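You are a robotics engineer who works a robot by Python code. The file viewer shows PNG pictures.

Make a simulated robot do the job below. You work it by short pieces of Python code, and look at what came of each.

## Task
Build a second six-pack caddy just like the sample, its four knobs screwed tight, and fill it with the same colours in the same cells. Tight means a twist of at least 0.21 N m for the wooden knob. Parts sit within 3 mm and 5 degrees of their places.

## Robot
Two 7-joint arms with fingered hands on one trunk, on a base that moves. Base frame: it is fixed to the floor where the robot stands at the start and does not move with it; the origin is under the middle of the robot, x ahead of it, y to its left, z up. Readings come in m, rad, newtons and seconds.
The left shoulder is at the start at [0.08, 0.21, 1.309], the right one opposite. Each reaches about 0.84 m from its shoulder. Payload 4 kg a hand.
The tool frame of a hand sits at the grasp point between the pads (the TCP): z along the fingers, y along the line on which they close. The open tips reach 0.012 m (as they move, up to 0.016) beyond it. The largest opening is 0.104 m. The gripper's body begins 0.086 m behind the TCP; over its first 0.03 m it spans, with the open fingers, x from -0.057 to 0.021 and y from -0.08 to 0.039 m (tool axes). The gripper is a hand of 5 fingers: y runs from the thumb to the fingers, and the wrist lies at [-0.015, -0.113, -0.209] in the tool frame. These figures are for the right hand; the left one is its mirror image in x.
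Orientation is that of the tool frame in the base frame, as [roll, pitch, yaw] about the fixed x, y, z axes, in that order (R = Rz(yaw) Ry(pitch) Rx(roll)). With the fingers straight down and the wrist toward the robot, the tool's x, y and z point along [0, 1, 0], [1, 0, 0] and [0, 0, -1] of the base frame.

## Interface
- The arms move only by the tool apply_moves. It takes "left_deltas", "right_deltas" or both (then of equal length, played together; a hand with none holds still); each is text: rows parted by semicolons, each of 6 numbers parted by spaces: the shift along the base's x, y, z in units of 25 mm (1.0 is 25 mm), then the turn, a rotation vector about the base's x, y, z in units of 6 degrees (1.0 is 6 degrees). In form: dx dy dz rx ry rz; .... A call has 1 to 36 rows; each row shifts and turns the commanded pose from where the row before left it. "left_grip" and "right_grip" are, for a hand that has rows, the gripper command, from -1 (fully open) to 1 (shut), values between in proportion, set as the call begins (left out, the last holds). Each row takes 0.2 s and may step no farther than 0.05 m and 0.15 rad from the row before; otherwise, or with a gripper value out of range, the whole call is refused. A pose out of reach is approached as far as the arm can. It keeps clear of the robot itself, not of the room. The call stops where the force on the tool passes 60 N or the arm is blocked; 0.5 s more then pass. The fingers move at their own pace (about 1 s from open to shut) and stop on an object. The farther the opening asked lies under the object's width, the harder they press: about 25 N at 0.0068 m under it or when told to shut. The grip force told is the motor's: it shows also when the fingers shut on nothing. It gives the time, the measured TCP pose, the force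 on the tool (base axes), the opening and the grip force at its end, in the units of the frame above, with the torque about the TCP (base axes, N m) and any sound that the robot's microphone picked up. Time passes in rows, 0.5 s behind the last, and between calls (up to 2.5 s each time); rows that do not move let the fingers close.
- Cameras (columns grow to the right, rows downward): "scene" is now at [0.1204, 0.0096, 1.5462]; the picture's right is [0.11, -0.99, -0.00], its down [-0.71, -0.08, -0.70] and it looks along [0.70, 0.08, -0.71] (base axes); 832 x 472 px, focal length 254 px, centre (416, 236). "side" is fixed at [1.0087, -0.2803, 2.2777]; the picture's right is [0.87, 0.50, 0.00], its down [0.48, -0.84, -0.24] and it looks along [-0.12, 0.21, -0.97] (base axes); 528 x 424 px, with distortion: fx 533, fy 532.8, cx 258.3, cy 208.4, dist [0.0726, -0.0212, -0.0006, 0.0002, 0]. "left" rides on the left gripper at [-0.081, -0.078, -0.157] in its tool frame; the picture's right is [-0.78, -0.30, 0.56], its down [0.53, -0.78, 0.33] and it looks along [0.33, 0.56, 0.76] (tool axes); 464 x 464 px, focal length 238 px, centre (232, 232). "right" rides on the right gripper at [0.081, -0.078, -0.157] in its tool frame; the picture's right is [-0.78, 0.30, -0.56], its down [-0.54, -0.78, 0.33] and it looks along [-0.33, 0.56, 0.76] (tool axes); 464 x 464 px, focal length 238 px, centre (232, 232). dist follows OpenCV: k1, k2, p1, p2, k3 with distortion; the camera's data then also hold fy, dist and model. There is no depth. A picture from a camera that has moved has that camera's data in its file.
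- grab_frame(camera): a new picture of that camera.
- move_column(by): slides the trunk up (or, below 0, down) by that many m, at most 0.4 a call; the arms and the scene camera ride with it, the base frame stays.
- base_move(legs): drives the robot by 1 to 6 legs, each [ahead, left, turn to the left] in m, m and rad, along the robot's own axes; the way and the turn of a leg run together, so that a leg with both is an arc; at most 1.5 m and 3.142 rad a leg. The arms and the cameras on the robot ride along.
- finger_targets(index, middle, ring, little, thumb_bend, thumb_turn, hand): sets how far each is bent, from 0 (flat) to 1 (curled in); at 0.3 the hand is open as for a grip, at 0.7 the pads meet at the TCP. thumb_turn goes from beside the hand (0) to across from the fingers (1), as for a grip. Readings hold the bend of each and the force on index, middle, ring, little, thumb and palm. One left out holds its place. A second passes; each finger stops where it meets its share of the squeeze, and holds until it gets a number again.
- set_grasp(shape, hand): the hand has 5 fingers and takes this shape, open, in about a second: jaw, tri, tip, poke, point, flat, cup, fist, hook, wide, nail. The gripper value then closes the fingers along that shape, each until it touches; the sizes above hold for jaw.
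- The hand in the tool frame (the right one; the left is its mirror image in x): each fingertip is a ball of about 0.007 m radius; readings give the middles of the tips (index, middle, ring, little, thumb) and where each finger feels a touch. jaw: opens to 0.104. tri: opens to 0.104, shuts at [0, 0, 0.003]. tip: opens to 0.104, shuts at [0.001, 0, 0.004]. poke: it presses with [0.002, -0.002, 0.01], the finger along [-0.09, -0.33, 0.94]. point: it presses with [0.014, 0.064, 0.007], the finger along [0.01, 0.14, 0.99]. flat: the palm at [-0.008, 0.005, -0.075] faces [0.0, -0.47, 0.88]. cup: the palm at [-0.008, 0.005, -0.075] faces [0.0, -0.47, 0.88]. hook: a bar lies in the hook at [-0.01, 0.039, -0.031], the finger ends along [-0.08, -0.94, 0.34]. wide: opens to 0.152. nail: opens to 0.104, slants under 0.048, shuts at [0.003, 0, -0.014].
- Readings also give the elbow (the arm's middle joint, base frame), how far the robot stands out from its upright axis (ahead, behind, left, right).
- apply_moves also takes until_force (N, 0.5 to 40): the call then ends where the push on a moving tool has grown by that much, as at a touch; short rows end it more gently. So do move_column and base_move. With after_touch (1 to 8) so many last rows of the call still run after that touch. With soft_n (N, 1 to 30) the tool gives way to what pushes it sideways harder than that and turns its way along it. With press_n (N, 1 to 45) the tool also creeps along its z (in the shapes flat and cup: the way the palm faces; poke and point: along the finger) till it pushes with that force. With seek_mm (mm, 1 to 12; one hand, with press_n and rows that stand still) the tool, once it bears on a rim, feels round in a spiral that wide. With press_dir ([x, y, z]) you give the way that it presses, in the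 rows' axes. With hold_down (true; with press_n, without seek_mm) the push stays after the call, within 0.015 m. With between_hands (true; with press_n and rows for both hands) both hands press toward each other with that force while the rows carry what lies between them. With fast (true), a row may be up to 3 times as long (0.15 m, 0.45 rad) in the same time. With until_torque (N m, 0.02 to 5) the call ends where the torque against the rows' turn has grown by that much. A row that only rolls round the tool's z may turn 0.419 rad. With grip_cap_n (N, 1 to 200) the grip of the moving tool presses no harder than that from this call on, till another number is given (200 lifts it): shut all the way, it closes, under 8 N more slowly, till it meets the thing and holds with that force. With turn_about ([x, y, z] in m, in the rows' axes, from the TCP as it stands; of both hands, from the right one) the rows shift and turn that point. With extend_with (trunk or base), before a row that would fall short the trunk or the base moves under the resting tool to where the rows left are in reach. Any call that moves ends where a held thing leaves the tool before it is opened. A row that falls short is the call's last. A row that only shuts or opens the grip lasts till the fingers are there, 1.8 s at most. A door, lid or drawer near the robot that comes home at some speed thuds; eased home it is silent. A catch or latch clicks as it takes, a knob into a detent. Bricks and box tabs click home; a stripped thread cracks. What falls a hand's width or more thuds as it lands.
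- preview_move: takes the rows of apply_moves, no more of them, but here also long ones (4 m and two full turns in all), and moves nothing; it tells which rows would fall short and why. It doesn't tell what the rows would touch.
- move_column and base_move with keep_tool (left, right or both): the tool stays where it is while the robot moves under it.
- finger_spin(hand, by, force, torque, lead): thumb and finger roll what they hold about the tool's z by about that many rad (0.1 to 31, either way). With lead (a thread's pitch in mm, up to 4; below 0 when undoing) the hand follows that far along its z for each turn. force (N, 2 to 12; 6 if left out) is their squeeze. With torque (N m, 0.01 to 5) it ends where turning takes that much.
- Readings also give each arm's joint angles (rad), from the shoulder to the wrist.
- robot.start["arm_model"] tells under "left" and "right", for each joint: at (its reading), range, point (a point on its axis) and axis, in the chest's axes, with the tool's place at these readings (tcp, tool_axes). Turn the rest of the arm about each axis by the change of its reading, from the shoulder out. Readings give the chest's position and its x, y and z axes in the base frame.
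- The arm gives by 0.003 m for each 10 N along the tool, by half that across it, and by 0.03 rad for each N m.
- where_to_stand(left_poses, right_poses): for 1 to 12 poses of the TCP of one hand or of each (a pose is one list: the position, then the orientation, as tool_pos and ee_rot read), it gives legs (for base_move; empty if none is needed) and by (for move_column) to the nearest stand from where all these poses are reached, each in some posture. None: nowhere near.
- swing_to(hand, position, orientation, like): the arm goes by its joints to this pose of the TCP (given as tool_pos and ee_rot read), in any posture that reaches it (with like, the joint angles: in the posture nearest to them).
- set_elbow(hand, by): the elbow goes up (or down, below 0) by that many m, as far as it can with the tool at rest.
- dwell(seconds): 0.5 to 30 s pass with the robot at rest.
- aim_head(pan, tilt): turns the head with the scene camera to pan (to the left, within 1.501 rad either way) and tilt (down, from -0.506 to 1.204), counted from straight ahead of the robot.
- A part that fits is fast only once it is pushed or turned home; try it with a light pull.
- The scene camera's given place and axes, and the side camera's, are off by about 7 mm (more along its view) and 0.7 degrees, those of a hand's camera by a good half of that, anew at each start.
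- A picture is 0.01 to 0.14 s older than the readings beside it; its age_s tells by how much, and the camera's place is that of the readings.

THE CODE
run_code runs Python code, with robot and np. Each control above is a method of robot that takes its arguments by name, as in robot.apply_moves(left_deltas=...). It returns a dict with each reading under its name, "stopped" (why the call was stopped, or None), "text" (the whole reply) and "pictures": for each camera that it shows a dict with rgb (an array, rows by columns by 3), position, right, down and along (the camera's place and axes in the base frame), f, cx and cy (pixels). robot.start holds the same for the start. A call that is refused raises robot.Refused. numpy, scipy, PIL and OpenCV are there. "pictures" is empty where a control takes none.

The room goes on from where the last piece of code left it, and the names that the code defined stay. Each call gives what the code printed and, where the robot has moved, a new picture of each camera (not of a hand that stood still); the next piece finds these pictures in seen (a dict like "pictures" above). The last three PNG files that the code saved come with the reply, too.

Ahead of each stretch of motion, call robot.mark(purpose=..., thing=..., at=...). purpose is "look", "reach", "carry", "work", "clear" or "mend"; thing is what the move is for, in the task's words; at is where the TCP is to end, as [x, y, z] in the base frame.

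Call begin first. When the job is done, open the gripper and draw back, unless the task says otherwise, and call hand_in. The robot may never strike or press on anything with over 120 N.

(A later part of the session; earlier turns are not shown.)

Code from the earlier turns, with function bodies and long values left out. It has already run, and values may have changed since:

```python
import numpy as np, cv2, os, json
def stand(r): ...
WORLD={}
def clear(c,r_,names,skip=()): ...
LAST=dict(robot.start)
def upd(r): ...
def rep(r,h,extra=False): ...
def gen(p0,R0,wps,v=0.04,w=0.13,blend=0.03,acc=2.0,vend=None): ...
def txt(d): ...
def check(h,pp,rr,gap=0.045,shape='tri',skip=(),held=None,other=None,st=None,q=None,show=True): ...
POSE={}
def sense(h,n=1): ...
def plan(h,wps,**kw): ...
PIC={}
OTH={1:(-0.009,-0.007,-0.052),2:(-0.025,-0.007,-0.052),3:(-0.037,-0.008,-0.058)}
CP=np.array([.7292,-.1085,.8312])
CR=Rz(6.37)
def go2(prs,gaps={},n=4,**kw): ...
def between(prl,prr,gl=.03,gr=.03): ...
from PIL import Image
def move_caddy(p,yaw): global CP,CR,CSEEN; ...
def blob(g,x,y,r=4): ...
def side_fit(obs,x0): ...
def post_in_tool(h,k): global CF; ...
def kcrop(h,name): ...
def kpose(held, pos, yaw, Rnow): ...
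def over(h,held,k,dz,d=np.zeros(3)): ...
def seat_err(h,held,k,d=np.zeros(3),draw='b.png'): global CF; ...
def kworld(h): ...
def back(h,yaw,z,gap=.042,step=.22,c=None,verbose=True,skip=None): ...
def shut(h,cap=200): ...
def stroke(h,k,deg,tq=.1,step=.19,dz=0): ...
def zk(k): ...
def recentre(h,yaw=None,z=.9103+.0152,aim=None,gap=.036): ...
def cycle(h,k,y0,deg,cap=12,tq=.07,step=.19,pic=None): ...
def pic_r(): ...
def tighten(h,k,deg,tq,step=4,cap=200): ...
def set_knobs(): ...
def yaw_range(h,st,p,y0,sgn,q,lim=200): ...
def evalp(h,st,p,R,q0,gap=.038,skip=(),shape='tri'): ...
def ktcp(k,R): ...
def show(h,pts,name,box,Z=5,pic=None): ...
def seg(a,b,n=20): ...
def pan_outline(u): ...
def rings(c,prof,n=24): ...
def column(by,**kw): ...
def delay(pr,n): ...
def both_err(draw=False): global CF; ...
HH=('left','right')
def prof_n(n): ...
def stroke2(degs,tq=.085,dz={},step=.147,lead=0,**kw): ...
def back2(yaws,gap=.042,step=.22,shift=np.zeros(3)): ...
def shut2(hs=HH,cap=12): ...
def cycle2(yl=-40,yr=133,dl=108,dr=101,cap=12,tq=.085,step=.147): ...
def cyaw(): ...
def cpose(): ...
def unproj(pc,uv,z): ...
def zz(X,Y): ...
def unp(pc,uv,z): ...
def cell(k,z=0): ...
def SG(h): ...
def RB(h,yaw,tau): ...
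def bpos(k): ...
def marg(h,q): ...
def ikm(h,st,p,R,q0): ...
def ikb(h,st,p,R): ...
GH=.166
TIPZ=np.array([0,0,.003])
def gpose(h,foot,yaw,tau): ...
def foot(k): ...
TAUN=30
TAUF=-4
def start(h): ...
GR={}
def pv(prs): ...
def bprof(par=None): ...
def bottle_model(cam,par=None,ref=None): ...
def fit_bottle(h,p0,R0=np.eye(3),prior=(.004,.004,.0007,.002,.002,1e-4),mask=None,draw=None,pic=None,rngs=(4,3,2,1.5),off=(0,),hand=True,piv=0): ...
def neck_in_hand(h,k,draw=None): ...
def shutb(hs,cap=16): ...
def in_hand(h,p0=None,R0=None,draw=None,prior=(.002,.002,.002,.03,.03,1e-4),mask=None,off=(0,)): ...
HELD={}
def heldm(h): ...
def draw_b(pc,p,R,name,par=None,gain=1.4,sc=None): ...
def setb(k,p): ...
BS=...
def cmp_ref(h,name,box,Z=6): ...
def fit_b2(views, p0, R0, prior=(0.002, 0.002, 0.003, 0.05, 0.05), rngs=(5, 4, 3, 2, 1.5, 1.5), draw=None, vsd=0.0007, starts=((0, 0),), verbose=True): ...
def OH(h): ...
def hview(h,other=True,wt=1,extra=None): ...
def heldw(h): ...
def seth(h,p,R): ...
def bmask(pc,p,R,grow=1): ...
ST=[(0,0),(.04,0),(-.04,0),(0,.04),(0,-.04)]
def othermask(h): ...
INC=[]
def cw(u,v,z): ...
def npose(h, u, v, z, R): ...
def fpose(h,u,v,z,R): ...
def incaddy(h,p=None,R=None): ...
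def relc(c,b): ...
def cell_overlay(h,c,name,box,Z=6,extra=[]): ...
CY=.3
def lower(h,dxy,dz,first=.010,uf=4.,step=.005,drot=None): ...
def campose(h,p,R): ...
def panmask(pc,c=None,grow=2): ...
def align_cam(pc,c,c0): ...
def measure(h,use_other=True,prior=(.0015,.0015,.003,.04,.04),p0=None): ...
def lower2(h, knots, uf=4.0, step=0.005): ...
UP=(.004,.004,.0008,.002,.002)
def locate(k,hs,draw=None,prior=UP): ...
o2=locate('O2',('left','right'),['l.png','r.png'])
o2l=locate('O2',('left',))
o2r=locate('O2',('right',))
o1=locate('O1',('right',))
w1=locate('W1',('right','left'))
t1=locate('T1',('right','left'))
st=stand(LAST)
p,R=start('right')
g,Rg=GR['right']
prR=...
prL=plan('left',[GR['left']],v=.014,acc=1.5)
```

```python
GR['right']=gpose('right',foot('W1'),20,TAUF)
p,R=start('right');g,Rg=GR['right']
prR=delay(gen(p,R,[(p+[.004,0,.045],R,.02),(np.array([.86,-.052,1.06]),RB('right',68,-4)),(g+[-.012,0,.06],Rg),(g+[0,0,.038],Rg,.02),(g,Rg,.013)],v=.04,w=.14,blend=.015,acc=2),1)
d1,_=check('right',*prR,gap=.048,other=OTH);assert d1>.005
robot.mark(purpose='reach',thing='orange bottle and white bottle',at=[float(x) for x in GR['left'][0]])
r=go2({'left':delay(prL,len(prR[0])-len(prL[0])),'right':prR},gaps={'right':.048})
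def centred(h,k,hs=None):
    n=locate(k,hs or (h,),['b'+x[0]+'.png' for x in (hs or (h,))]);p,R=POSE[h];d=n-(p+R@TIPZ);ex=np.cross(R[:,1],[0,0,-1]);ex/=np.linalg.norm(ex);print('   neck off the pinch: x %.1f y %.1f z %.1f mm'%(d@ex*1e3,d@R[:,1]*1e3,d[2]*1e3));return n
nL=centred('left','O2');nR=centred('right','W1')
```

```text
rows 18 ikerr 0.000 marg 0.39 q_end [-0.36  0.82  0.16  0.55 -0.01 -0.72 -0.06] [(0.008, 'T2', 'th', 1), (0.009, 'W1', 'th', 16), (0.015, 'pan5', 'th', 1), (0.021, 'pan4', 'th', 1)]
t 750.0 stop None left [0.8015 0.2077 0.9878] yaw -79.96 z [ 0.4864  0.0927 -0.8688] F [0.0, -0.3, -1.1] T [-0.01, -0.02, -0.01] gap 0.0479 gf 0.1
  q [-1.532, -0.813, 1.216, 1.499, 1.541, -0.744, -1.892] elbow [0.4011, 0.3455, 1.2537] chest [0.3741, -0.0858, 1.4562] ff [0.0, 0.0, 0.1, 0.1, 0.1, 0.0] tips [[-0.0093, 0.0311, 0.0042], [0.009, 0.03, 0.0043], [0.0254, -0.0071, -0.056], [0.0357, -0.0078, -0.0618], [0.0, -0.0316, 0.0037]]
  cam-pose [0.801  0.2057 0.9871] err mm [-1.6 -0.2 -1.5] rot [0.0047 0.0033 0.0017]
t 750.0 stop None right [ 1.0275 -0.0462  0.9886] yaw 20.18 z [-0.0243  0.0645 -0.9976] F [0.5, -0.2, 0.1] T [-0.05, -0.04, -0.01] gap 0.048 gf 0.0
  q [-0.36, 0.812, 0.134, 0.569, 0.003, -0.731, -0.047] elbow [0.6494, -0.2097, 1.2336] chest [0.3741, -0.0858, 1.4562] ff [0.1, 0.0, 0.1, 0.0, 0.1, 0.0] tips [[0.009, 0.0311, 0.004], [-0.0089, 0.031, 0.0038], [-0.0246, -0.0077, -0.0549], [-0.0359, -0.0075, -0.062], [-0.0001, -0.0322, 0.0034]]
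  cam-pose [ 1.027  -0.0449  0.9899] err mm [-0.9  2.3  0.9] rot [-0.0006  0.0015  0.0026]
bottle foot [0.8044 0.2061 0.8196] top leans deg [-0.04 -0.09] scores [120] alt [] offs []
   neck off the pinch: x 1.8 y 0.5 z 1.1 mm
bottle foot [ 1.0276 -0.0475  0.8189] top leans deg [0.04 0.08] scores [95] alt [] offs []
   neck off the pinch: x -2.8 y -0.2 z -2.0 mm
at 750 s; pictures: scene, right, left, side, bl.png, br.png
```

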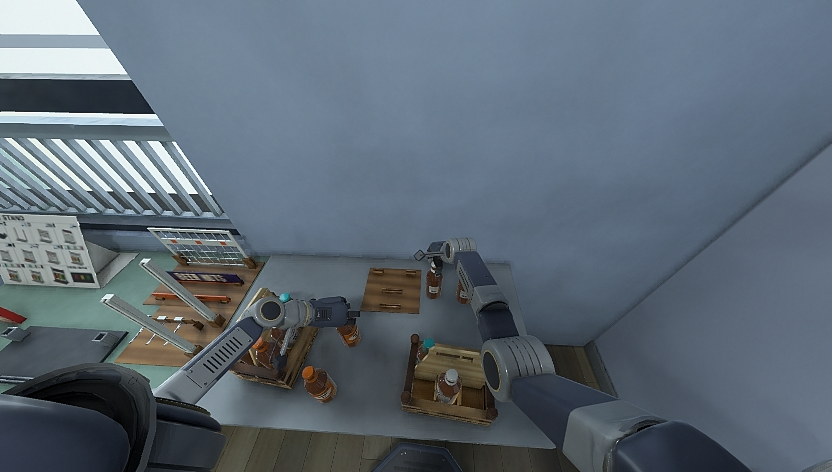

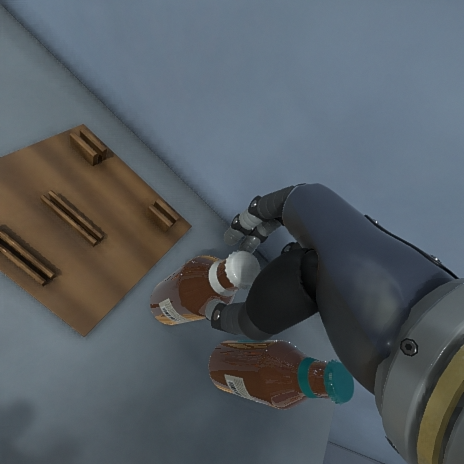

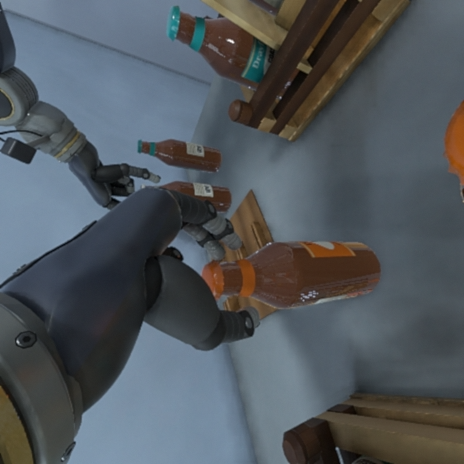

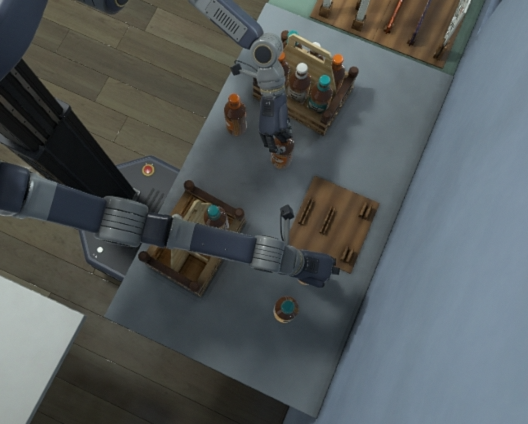

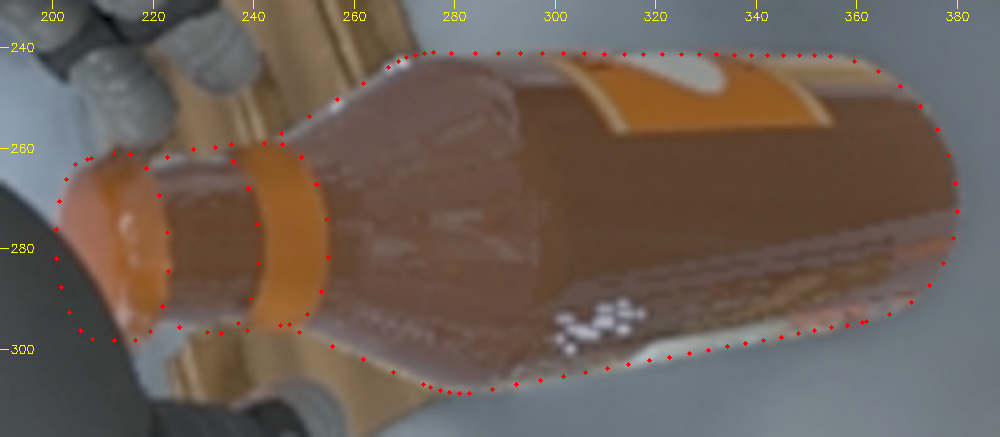

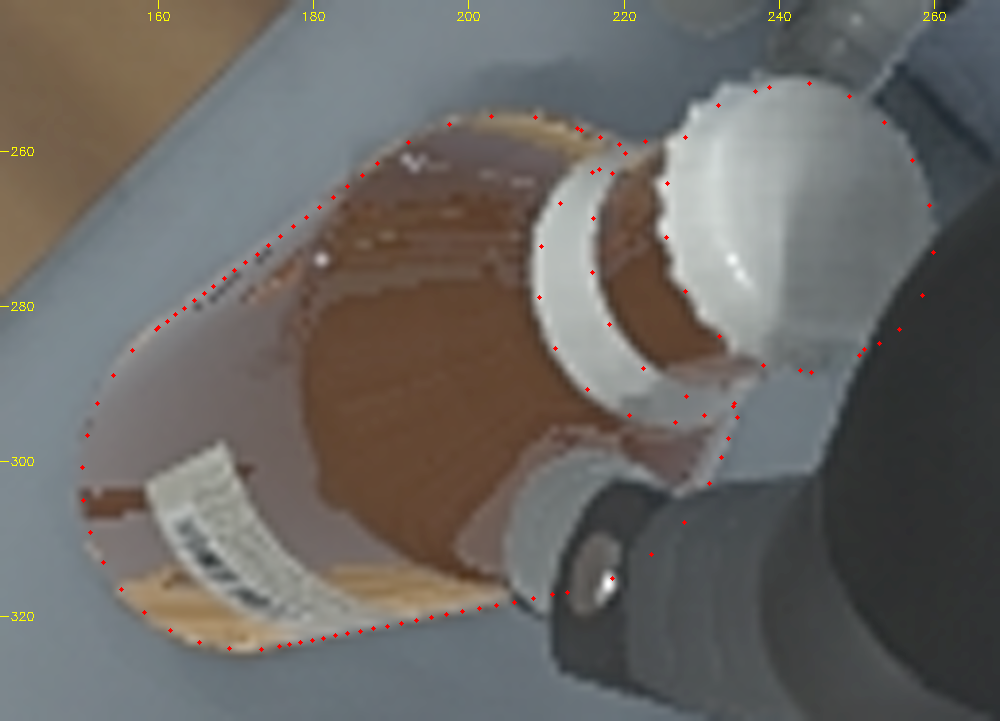

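```python
setb('O2',nL[:2]);setb('W1',nR[:2])
r=shutb(HH,16)
for h,k in (('left','O2'),('right','W1')):
    seth(h,foot(k)-[0,0,.003],np.eye(3));del WORLD[k]
RP=RB('left',-90+CY,30);p,R=start('left')
eL=npose('left',-.0385,.0665,.090,RP)
prL=gen(p,R,[(p+[0,0,.04],R,.02),npose('left',.03,.26,.105,RB('left',-83,30)),npose('left',-.062,.185,.125,RP),npose('left',-.064,.10,.124,RP),(*npose('left',-.056,.068,.108,RP),.02),(*eL,.010)],v=.033,blend=.022,acc=3)
check('left',*prL,gap=.02,held=heldm('left'),other=OTH)
for i in range(6,len(prL[0])): print(i,incaddy('left',prL[0][i],prL[1][i].as_matrix())[1],clear(heldm('left')[0]@prL[1][i].as_matrix().T+prL[0][i],heldm('left')[1],['h']*len(BS))[:2])
p,R=start('right');eR=fpose('right',.15,-.012,.082,RB('right',80,-5))
prR=gen(p,R,[(p+[-.003,0,.04],R,.02),(*fpose('right',.26,.055,.078,RB('right',35,-4)),.03),eR],v=.03,w=.11,blend=.03,acc=3)
check('right',*prR,gap=.02,held=heldm('right'),other=OTH);between(prL,prR);pv({'left':prL,'right':prR})
```

```text
shut 751.5 None
left gap 0.0229 gf 11.1 ff [5.5, 3.6, 0.0, 0.0, 7.9, 0.0] F [0.2, -1.0, 1.1] 
   tips [[-0.0089, 0.0183, 0.0037], [0.009, 0.0174, 0.0045], [0.0002, -0.0206, 0.0034]] touch [[-0.009, 0.0131, 0.0045], [0.0068, 0.0122, 0.003], None, None, [-0.0007, -0.0152, 0.0025]]
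right gap 0.0204 gf 16.6 ff [2.6, 2.7, 0.0, 0.1, 5.7, 0.1] F [-1.1, 0.6, 1.3] 
   tips [[0.0095, 0.015, 0.0047], [-0.0092, 0.0178, 0.0038], [-0.0009, -0.021, 0.0034]] touch [[0.0066, 0.0108, 0.0049], [-0.0056, 0.0132, 0.005], None, None, [-0.0004, -0.0149, 0.0037]]
   neck in tool mm [-1.2 -0.8  3.7] foot in tool [-83.8  -0.1 147.7]
   neck in tool mm [-1.1 -1.6  7.1] foot in tool [-12.8  -1.7 172.7]
rows 19 ikerr 0.000 marg 0.15 q_end [-1.42 -0.47  0.65  2.18  0.41 -0.99 -0.93] [(0.005, 'pan0', 'held', 19), (0.005, 'pan1', 'held', 19), (0.005, 'pan2', 'held', 19), (0.005, 'pan3', 'held', 19)]
6 [ 44.4 278.4 250. ] [(0.085, 'O1', 'h'), (0.128, 'Kfl', 'h')]
7 [ 28.3 259.8 268.2] [(0.083, 'O1', 'h'), (0.112, 'sl7', 'h')]
8 [  5.9 240.4 276.2] [(0.083, 'O1', 'h'), (0.096, 'sl7', 'h')]
9 [-17.6 221.2 281.3] [(0.08, 'sl7', 'h'), (0.085, 'Knl', 'h')]
10 [-41.2 202.  286.5] [(0.06, 'Knl', 'h'), (0.067, 'sl7', 'h')]
11 [-59.8 178.3 290.4] [(0.038, 'Knl', 'h'), (0.05, 'Pnl', 'h')]
12 [-62.9 147.8 290.6] [(0.023, 'Knl', 'h'), (0.035, 'Pnl', 'h')]
13 [-63.5 117.  290.1] [(0.022, 'Knl', 'h'), (0.033, 'Pnl', 'h')]
14 [-61.6  92.5 285.3] [(0.017, 'Knl', 'h'), (0.028, 'pan1', 'h')]
15 [-56.6  76.8 276.8] [(0.009, 'Knl', 'h'), (0.019, 'W2', 'h')]
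16 [-50.4  69.3 268.7] [(0.009, 'Knl', 'h'), (0.01, 'W2', 'h')]
17 [-44.8  67.  262.5] [(0.007, 'W2', 'h'), (0.011, 'pan0', 'h')]
18 [-40.6  66.7 258.1] [(0.006, 'W2', 'h'), (0.007, 'pan0', 'h')]
19 [-38.5  66.5 256. ] [(0.005, 'pan0', 'h'), (0.005, 'pan1', 'h')]
rows 15 ikerr 0.000 marg 0.29 q_end [-0.11  0.57  0.1   1.28  0.6  -1.72 -1.17] [(0.039, 'rack', 'held', 1), (0.04, 'sl5', 'held', 15), (0.045, 'T1', 'held', 7), (0.059, 'd1', 'held', 15)]
between arms 0.104
19 every row is in reach
left fingertips at the last pose, as now bent (base frame): [[0.674, -0.075, 1.085], [0.689, -0.074, 1.094], [0.672, -0.05, 1.155], [0.679, -0.049, 1.166], [0.681, -0.036, 1.091]]
right fingertips at the last pose, as now bent (base frame): [[0.866, -0.12, 1.083], [0.884, -0.12, 1.081], [0.9, -0.148, 1.14], [0.911, -0.151, 1.145], [0.868, -0.157, 1.083]]
at 751 s; pictures: scene, right, left, side
```

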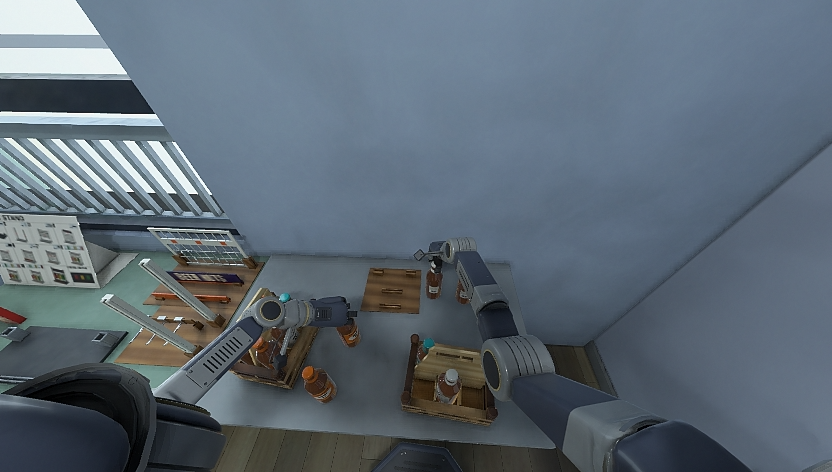

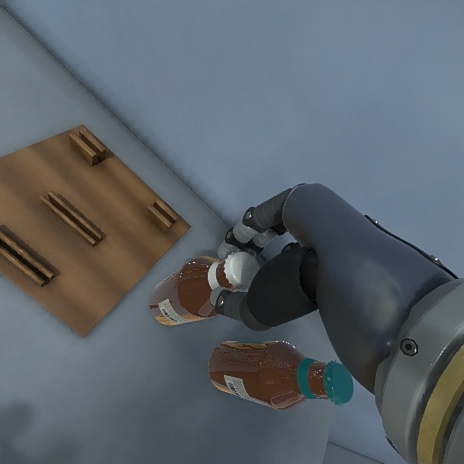

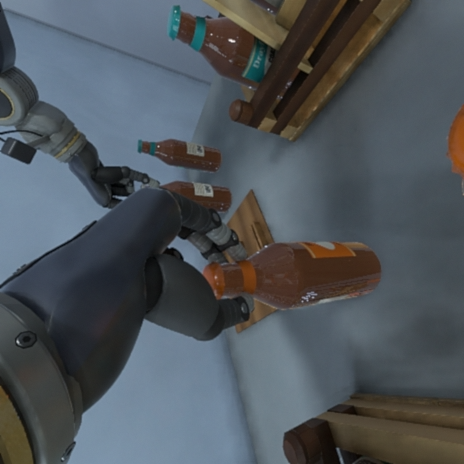

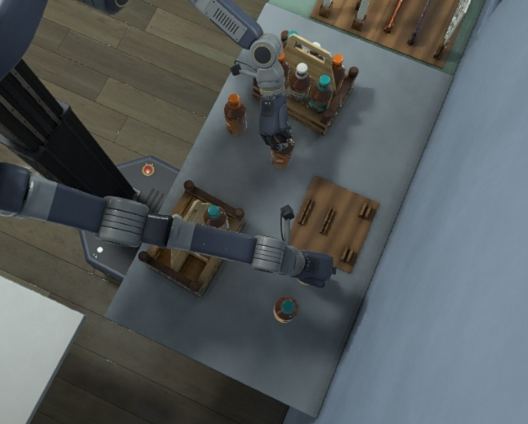

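```python
p,R=start('left');eL=npose('left',-.0375,.0665,.091,RP)
prL=gen(p,R,[(p+[0,0,.04],R,.02),npose('left',.03,.26,.105,RB('left',-83,30)),npose('left',-.062,.185,.126,RP),npose('left',-.062,.10,.126,RP),(*npose('left',-.054,.070,.116,RP),.02),(*eL,.011)],v=.033,blend=.02,acc=3)
d1,_=check('left',*prL,gap=.02,held=heldm('left'),other=OTH);assert d1>.002
robot.mark(purpose='carry',thing='orange bottle and white bottle',at=[float(x) for x in eL[0]-[0,0,.09]])
r=go2({'left':delay(prL,1),'right':delay(prR,1)})
cs,b,f,n=measure('left',use_other=False)
cell_overlay('left',cs['left'],'k.png',(290,170,464,350),5)
```

```text
rows 19 ikerr 0.000 marg 0.15 q_end [-1.44 -0.47  0.67  2.18  0.41 -1.   -0.93] [(0.004, 'pan0', 'held', 19), (0.004, 'pan1', 'held', 19), (0.004, 'pan2', 'held', 19), (0.004, 'pan3', 'held', 19)]
t 756.4 stop None left [ 0.6798 -0.0578  1.0941] yaw -89.81 z [ 0.5029  0.0036 -0.8643] F [-0.2, 0.2, -5.1] T [-0.03, 0.02, -0.01] gap 0.0215 gf 15.9
  q [-1.292, -0.449, 0.567, 2.203, 0.408, -1.016, -0.998] elbow [0.385, 0.2576, 1.1937] chest [0.3735, -0.0879, 1.4559] ff [7.1, 5.9, 0.0, 0.1, 11.9, 0.0] tips [[-0.0089, 0.0183, 0.0037], [0.009, 0.0174, 0.0045], [0.0248, -0.0044, -0.0655], [0.0371, -0.0052, -0.0704], [-0.0002, -0.0206, 0.0034]]
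  cam-pose [ 0.6802 -0.0581  1.094 ] err mm [-2.   1.4  0.9] rot [-0.0004 -0.0061 -0.0023]
t 756.4 stop None right [ 0.8734 -0.1371  1.0869] yaw 79.89 z [-0.0831  0.0122 -0.9965] F [-0.1, -0.6, -4.4] T [-0.02, 0.01, -0.04] gap 0.0186 gf 16.2
  q [-0.105, 0.557, 0.093, 1.302, 0.602, -1.723, -1.159] elbow [0.5999, -0.2698, 1.1907] chest [0.3735, -0.0879, 1.4559] ff [7.6, 8.0, 0.1, 0.1, 14.3, 0.0] tips [[0.0095, 0.015, 0.0047], [-0.0081, 0.0176, 0.0044], [-0.0244, -0.0041, -0.0659], [-0.0381, -0.0049, -0.0709], [0.0002, -0.0194, 0.0027]]
  cam-pose [ 0.8727 -0.1361  1.0872] err mm [-0.7 -1.1 -0.2] rot [-0.0006 -0.0013 -0.0042]
    166 [ 0.7203 -0.1239  0.8339] [0.0446 0.0231 0.1409]
frame [ 0.7202 -0.1238  0.8339] [0.1265 0.0614 0.1735] scores [165]
bottle foot [ 0.6845 -0.0528  0.9265] top leans deg [-1.05 -1.54] scores [112, 112, 112, 102, 78] alt [[-0.0, 0.0, 0.0], [-0.0, 0.0, 0.0]] offs []
   neck in tool mm [ 0.4 -0.8  2. ] foot in tool [-80.8  -5.4 146.7]
in caddy: foot [-35.6  71.3  92.4] neck [-38.8  67.2 258.3]
at 756 s; pictures: scene, right, left, side, fl.png, bl.png, k.png
```

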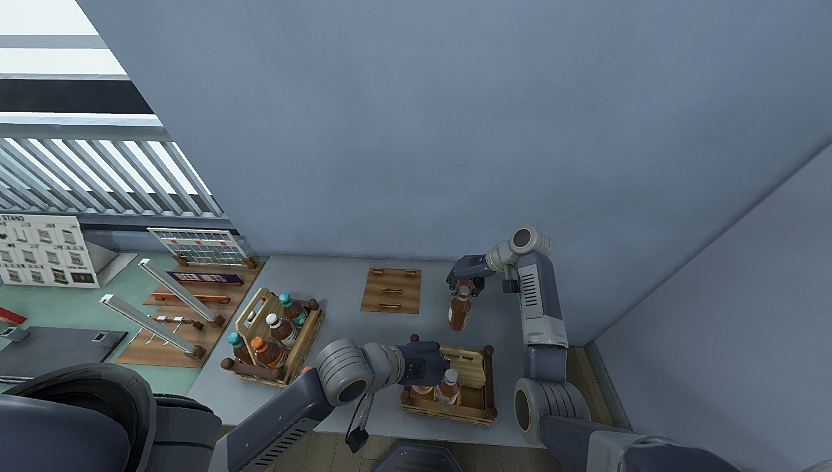

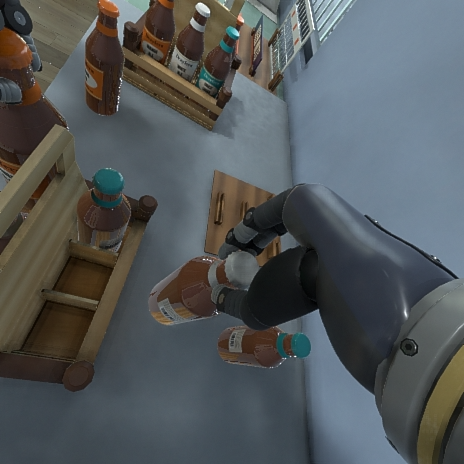

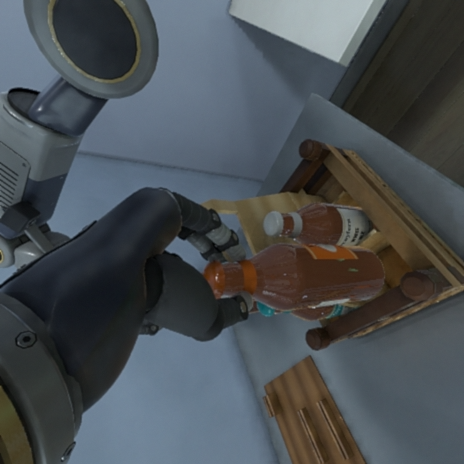

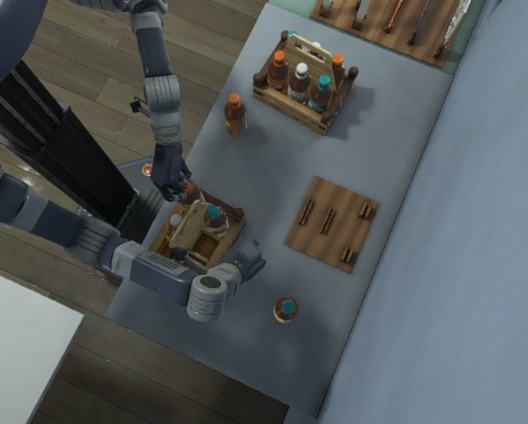

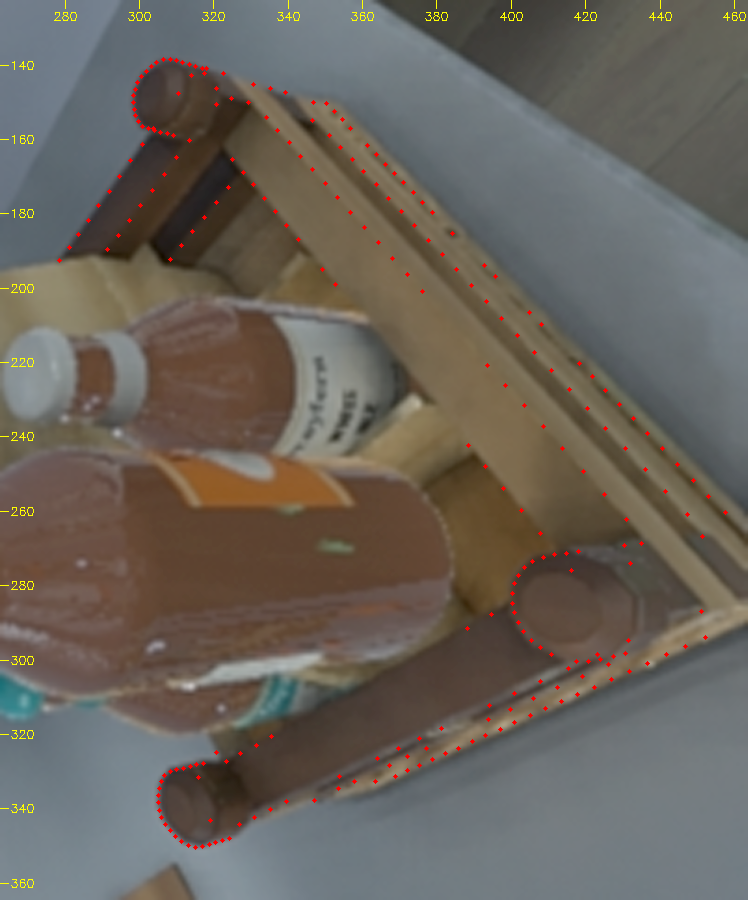

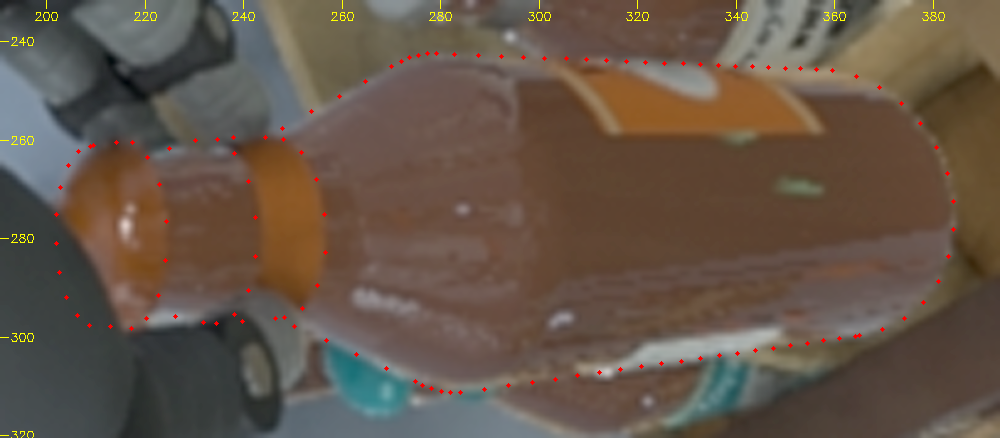

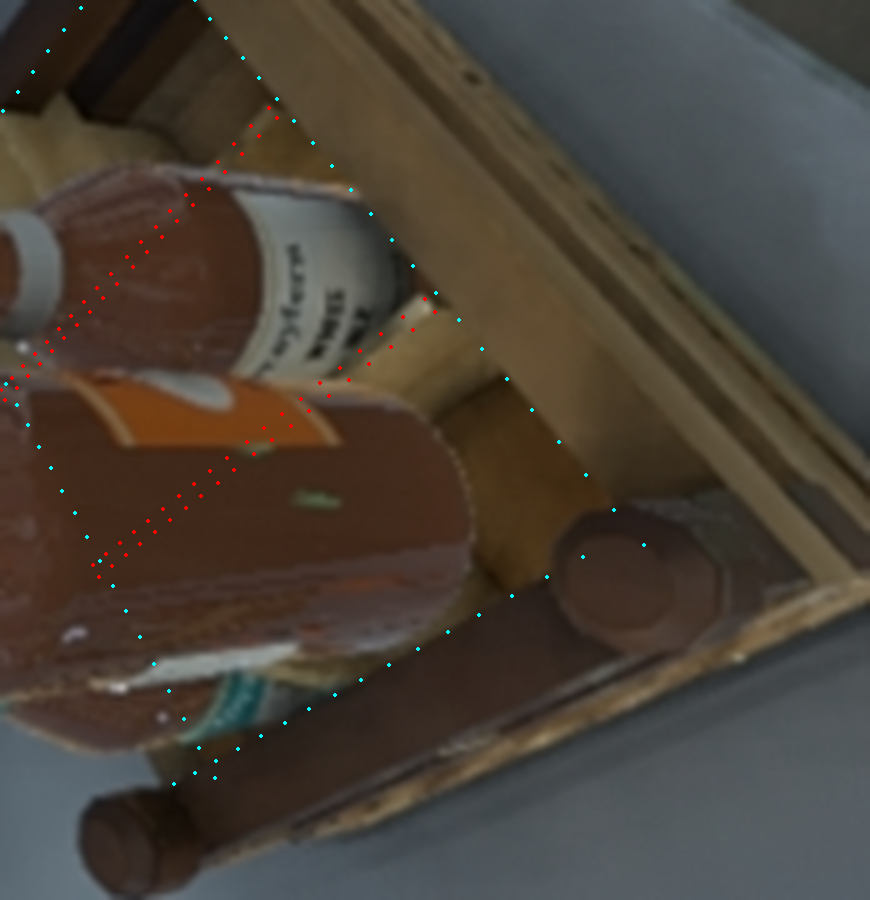

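```python
cs,b,f,n=measure('left',use_other=True)
```

```text
166 [ 0.7203 -0.1239  0.8339] [0.0446 0.0231 0.1409]
frame [ 0.7202 -0.1238  0.8339] [0.1265 0.0614 0.1735] scores [165]
    89 [ 0.72   -0.123   0.8345] [-0.0036 -0.0284  0.0719]
frame [ 0.7201 -0.123   0.8347] [-0.0134 -0.0757  0.0772] scores [84]
bottle foot [ 0.6848 -0.0528  0.9257] top leans deg [-0.79 -1.77] scores [126, 125, 125, 125, 125] alt [[0.1, -0.0, -0.0], [0.1, -0.0, -0.0]] offs [[-0.4, -0.9, -0.6]]
   neck in tool mm [ 0.8 -0.2  3.2] foot in tool [-81.1  -5.4 147.6]
in caddy: foot [-35.4  71.3  91.6] neck [-37.8  66.5 257.5]
at 756 s; pictures: fr.png, bl.png, br.png
```

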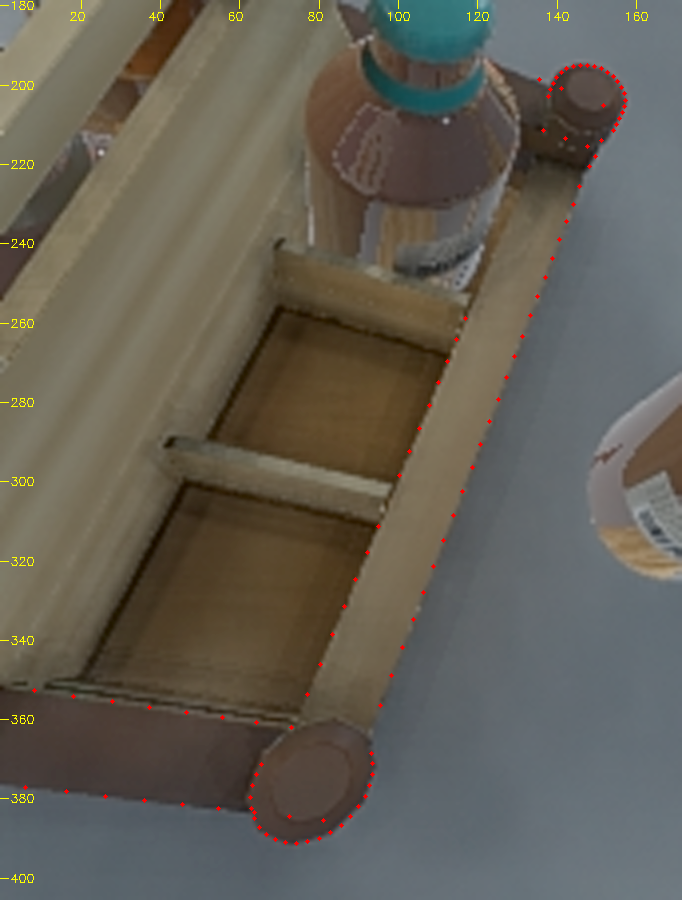

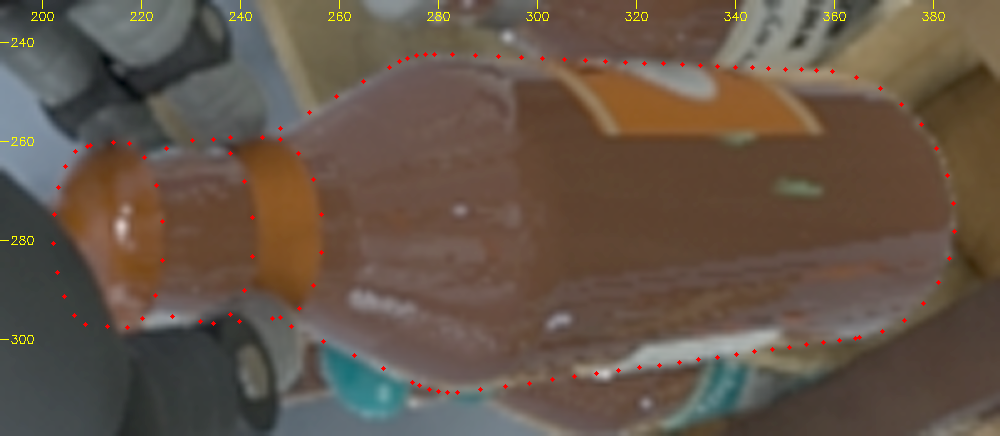

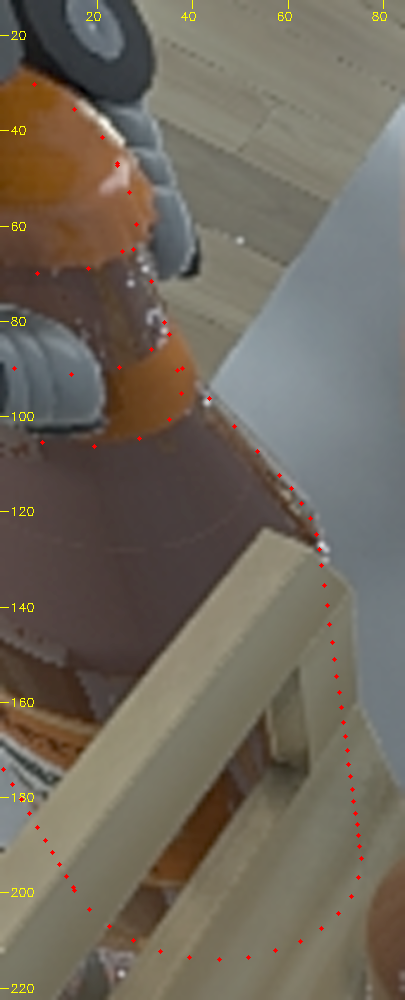

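```python
robot.mark(purpose='carry',thing='orange bottle',at=[float(x) for x in POSE['left'][0]-[0,0,.092]])
r=lower2('left',[(.009,.001,-.0038),(.036,.0012,-.0036),(.072,.0015,.0005),(.100,.0015,.0005)])
for h in HH: Image.fromarray(np.asarray(PIC[h]['rgb']).astype(np.uint8)).resize((928,928),Image.BICUBIC).save(h[0]+'.png')
```

```text
t 761.0 stop stopped in row 20 (left hand): the force on the tool changed by as much as was asked; the commanded pose now lies on the row's line, as far along as the tool got left [ 0.6821 -0.0587  1.0039] yaw -89.81 z [ 0.5029  0.0036 -0.8643] F [0.0, -0.6, -1.6] T [-0.02, 0.04, -0.01] gap 0.0201 gf 15.6
  q [-1.281, -0.496, 0.464, 1.927, 0.419, -0.686, -1.054] elbow [0.3806, 0.2734, 1.2009] chest [0.3737, -0.0879, 1.4558] ff [8.3, 5.8, 0.1, 0.0, 13.0, 0.1] tips [[-0.0087, 0.0149, 0.0036], [0.0093, 0.0139, 0.0028], [0.0248, -0.0044, -0.0655], [0.0371, -0.0052, -0.0704], [0.0008, -0.0183, 0.0035]]
  went mm [  1.3  -1.5 -89.9] foot, neck (array([-34.7,  70.8,   3.5]), array([-36.7,  65.7, 169.4]))
at 761 s; pictures: scene, left, side, l.png, r.png
```

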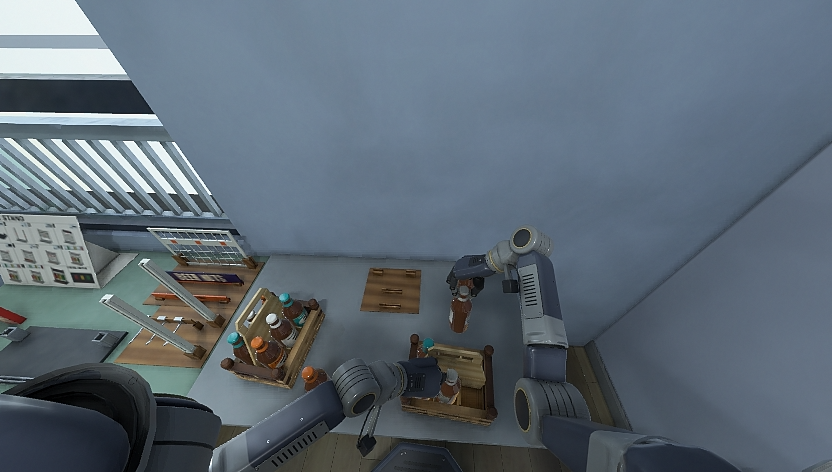

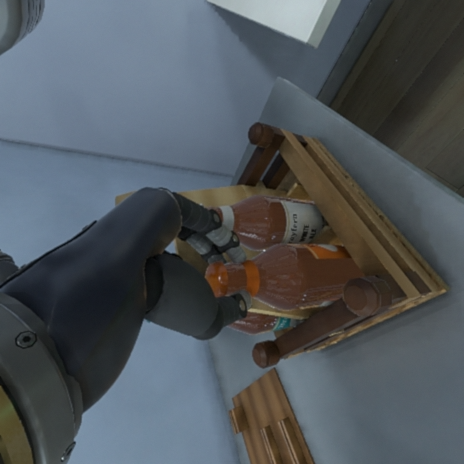

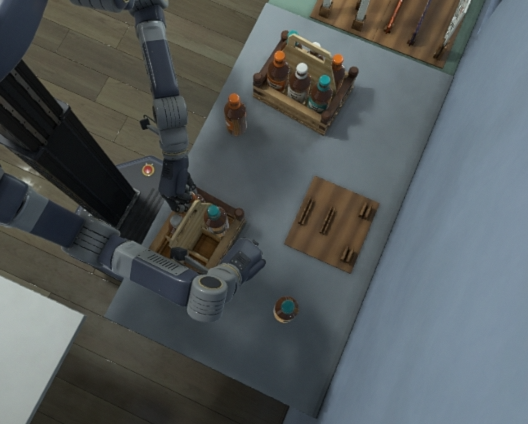

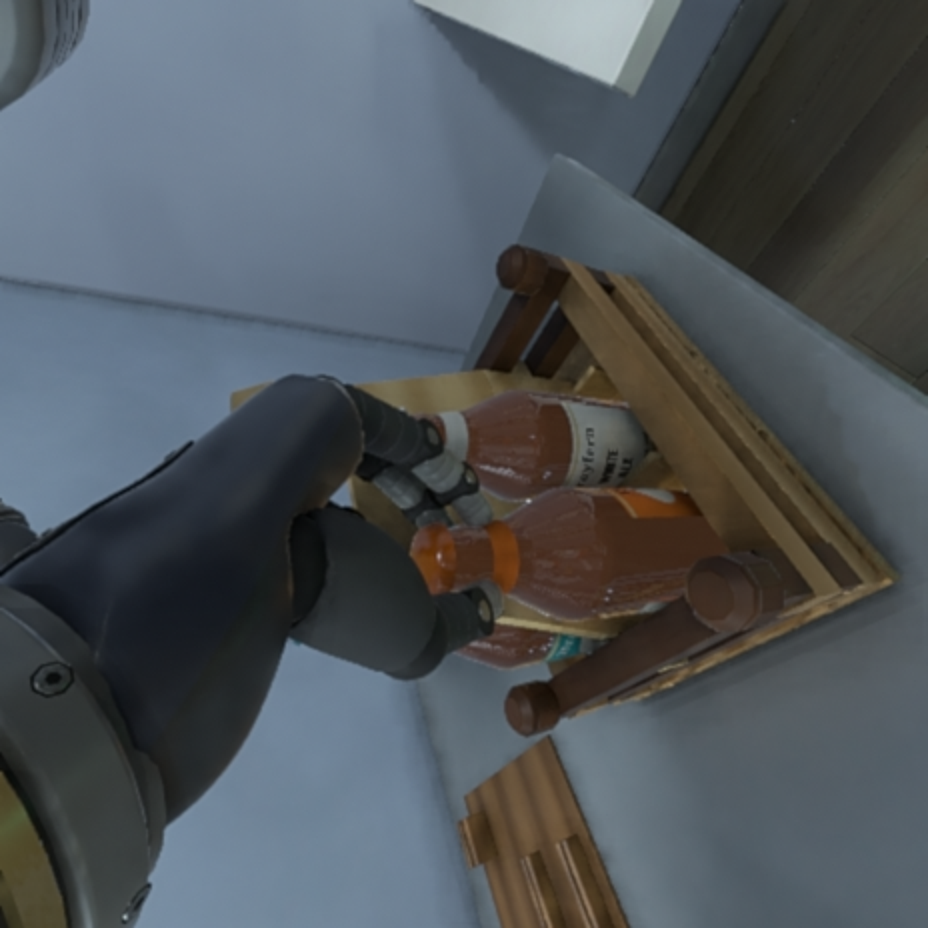

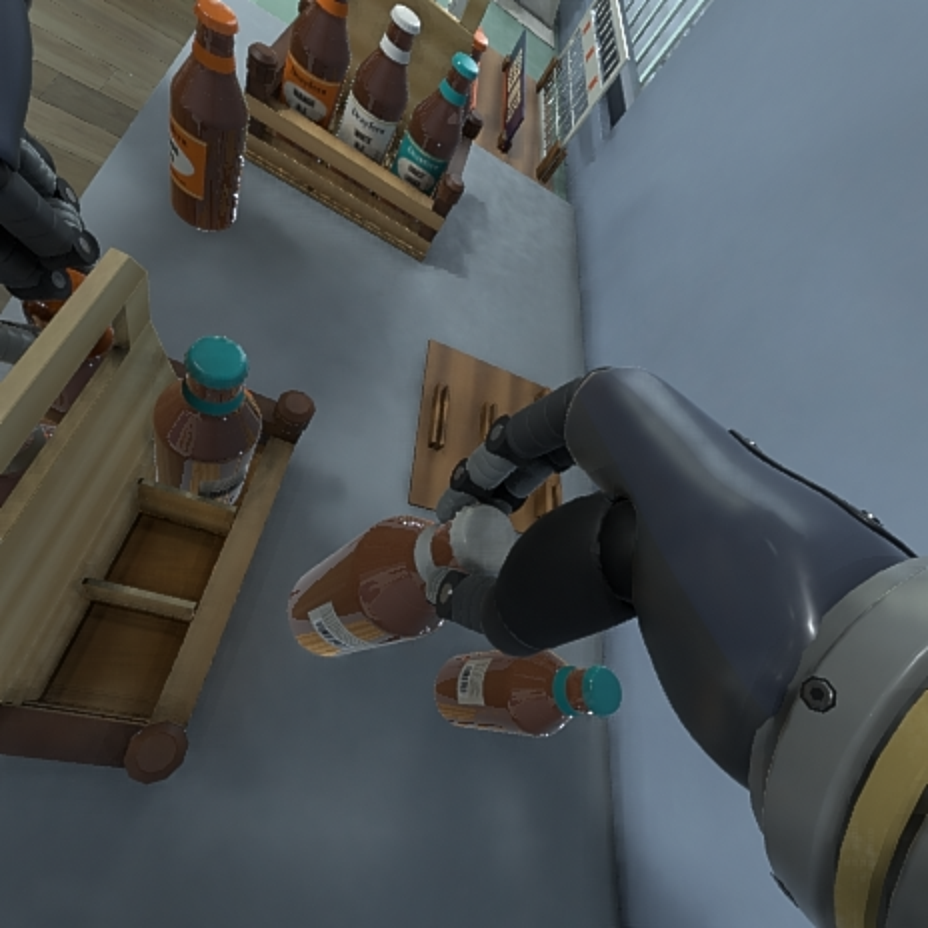

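```python
setb('O2',cell('NL'));INC.append('O2');HL=HELD.pop('left')
CY=.15;move_caddy([.7203,-.1238],CY);CSEEN=(CP.copy(),CR.copy());set_knobs()
for k,c in (('W2','NM'),('T2','FL'),('O2','NL')): setb(k,cell(c))
br=fit_b2([hview('right')],*heldw('right'),prior=(.001,.001,.002,.04,.04),starts=ST[:3],draw=['r.png']);seth('right',*br)
o1=locate('O1',('right',));t1=locate('T1',('right',));st=stand(LAST)
for y in (-90,-75,-60,-45,-30,-15):
    p,R=gpose('left',foot('O1'),y,TAUF);o=evalp('left',st,p,R,np.array(LAST['left_joint angles']),gap=.048,skip=('O1',));print(y,o[:3],np.round(o[3],2))
```

```text
bottle foot [ 0.8656 -0.142   0.9116] top leans deg [3.45 1.99] scores [104, 104, 72] alt [[0.0, 0.0, 0.0], [7.9, 10.7, 3.9]] offs []
   neck in tool mm [-3.4  0.3  9.5] foot in tool [ -8.8  -7.1 175.3]
bottle foot [0.641  0.2325 0.8189] top leans deg [-0.01  0.03] scores [150] alt [] offs []
bottle foot [ 1.0251 -0.1647  0.8194] top leans deg [ 0.02 -0.09] scores [140] alt [] offs []
-90 (0.0, 0.09, [(0.083, 'samplepan', 'wrist'), (0.089, 'sam_k00', 'th'), (0.102, 'sam_s0', 'th')]) [-1.53 -1.07  1.08  1.51  1.74 -1.2  -1.73]
-75 (0.0, 0.08, [(0.09, 'sam_k00', 'th'), (0.09, 'samplepan', 'wrist'), (0.103, 'sam_s0', 'th')]) [-1.42 -1.07  1.03  1.57  1.74 -1.06 -1.57]
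-60 (0.0, 0.06, [(0.093, 'sam_k00', 'th'), (0.105, 'sb00', 'palm'), (0.106, 'sam_s0', 'th')]) [-1.31 -1.09  0.96  1.65  1.72 -0.89 -1.38]
-45 (0.0, 0.02, [(0.098, 'sam_k00', 'th'), (0.109, 'sb00', 'palm'), (0.11, 'sam_s0', 'th')]) [-1.23 -1.13  0.87  1.73  1.67 -0.68 -1.16]
-30 (0.0, 0.02, [(0.105, 'sam_k00', 'th'), (0.109, 'sb00', 'f3'), (0.115, 'sam_s0', 'th')]) [-1.14 -1.13  0.79  1.81  1.45 -0.51 -0.81]
-15 (0.0, 0.12, [(0.104, 'sb00', 'palm'), (0.112, 'sam_k00', 'th'), (0.122, 'sam_s0', 'th')]) [-0.95 -1.03  0.75  1.88  1.05 -0.51 -0.39]
at 761 s; pictures: r.png
```

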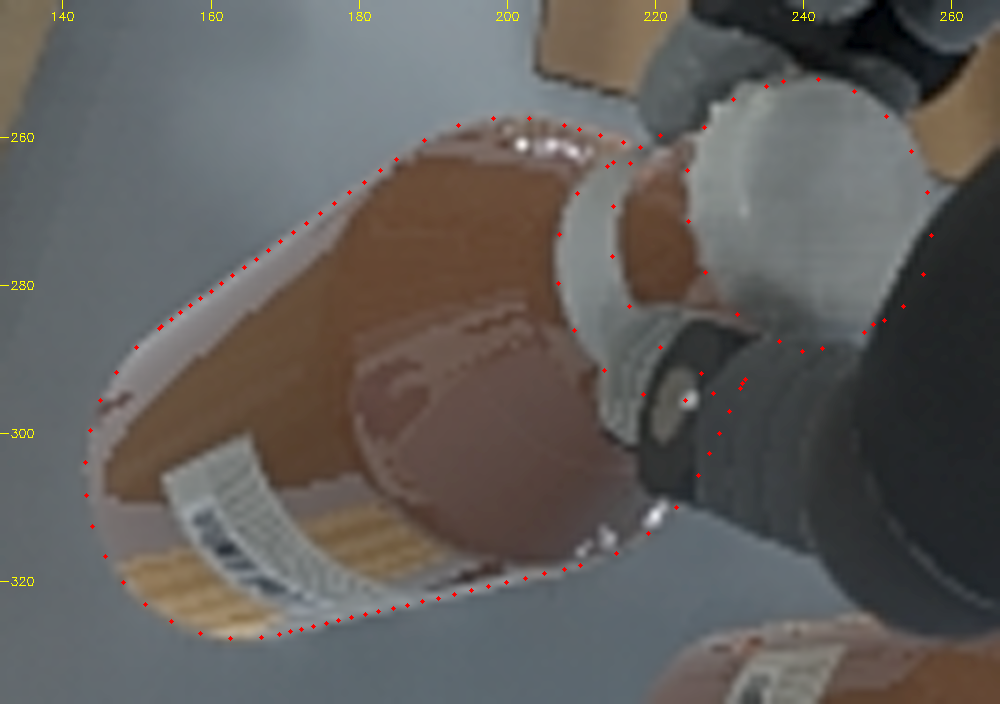

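```python
setb('O1',[.6408,.2300]);setb('T1',[1.0247,-.165])
def tip_centre(h):
    # neck centre from the three fingertips, across the bottle's axis (tool axes)
    ax=HELD[h][1][:,2];e1=np.cross([0,1,0],-ax);e1/=np.linalg.norm(e1);e2=np.cross(-ax,e1);t=np.array(LAST[h+'_fingertips'])[[0,1,4]];q=np.stack([t@e1,t@e2],1)
    c=np.linalg.solve(2*(q[1:]-q[0]),(q[1:]**2).sum(1)-(q[0]**2).sum());return c[0]*e1+c[1]*e2,np.linalg.norm(q[0]-c)
print(tip_centre('right'))
f_,R_=HELD['right'];CAMT=np.array([.081,-.078,-.157]);HELD['right']=(CAMT+(f_-CAMT)*.986,R_);print(HELD['right'][0],HELD['right'][0]+R_[:,2]*GH)
RF=RB('right',90+CY,-4);p,R=start('right')
eR=npose('right',.0362,.0062,.080,RF);print(incaddy('right',*eR))
prR=delay(gen(p,R,[(*npose('right',.075,.003,.081,RF),.025),(*eR,.011)],v=.025,blend=.02,acc=2.5),6)
d1,_=check('right',*prR,gap=.02,held=heldm('right'),other=OTH)
GR['left']=gpose('left',foot('O1'),-50,TAUF);p,R=start('left');g,Rg=GR['left']
prL=delay(gen(p,R,[(p-R[:,2]*.05,R,.02),(np.array([.655,.06,1.062]),RB('left',-80,18)),(g+[0,-.015,.06],Rg),(g+[0,0,.038],Rg,.02),(g,Rg,.013)],v=.04,w=.12,blend=.015,acc=2),1)
d2,_=check('left',*prL,gap=.048,other=OTH);bt=between(prL,prR);pv({'left':prL,'right':prR})
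```

```text
(array([-0.0029, -0.0005, -0.0001]), np.float64(0.01732870340155135))
[-0.0075 -0.0081  0.1706] [-0.0021 -0.0006  0.0049]
(array([30.1, -1.3, 80. ]), array([ 36.2,   6.2, 245.7]))
rows 16 ikerr 0.000 marg 0.19 q_end [-0.19  0.26  0.05  1.68  0.66 -1.82 -1.15] [(-0.003, 'pan0', 'held', 16), (-0.002, 'pan1', 'held', 16), (-0.002, 'pan2', 'held', 16), (-0.001, 'pan3', 'held', 16)]
rows 18 ikerr 0.000 marg 0.14 q_end [-1.1  -0.93  1.02  1.7   1.49 -0.97 -1.23] [(0.002, 'W2', 'f1', 1), (0.006, 'O2', 'th', 1), (0.009, 'O1', 'th', 16), (0.017, 'pan3', 'f1', 1)]
between arms 0.120
18 every row is in reach
left fingertips at the last pose, as now bent (base frame): [[0.644, 0.216, 0.985], [0.658, 0.227, 0.984], [0.661, 0.255, 1.052], [0.67, 0.264, 1.056], [0.63, 0.247, 0.984]]
right fingertips at the last pose, as now bent (base frame): [[0.746, -0.104, 1.08], [0.763, -0.101, 1.077], [0.784, -0.121, 1.146], [0.795, -0.122, 1.149], [0.755, -0.135, 1.079]]
at 761 s; pictures: scene, side
```

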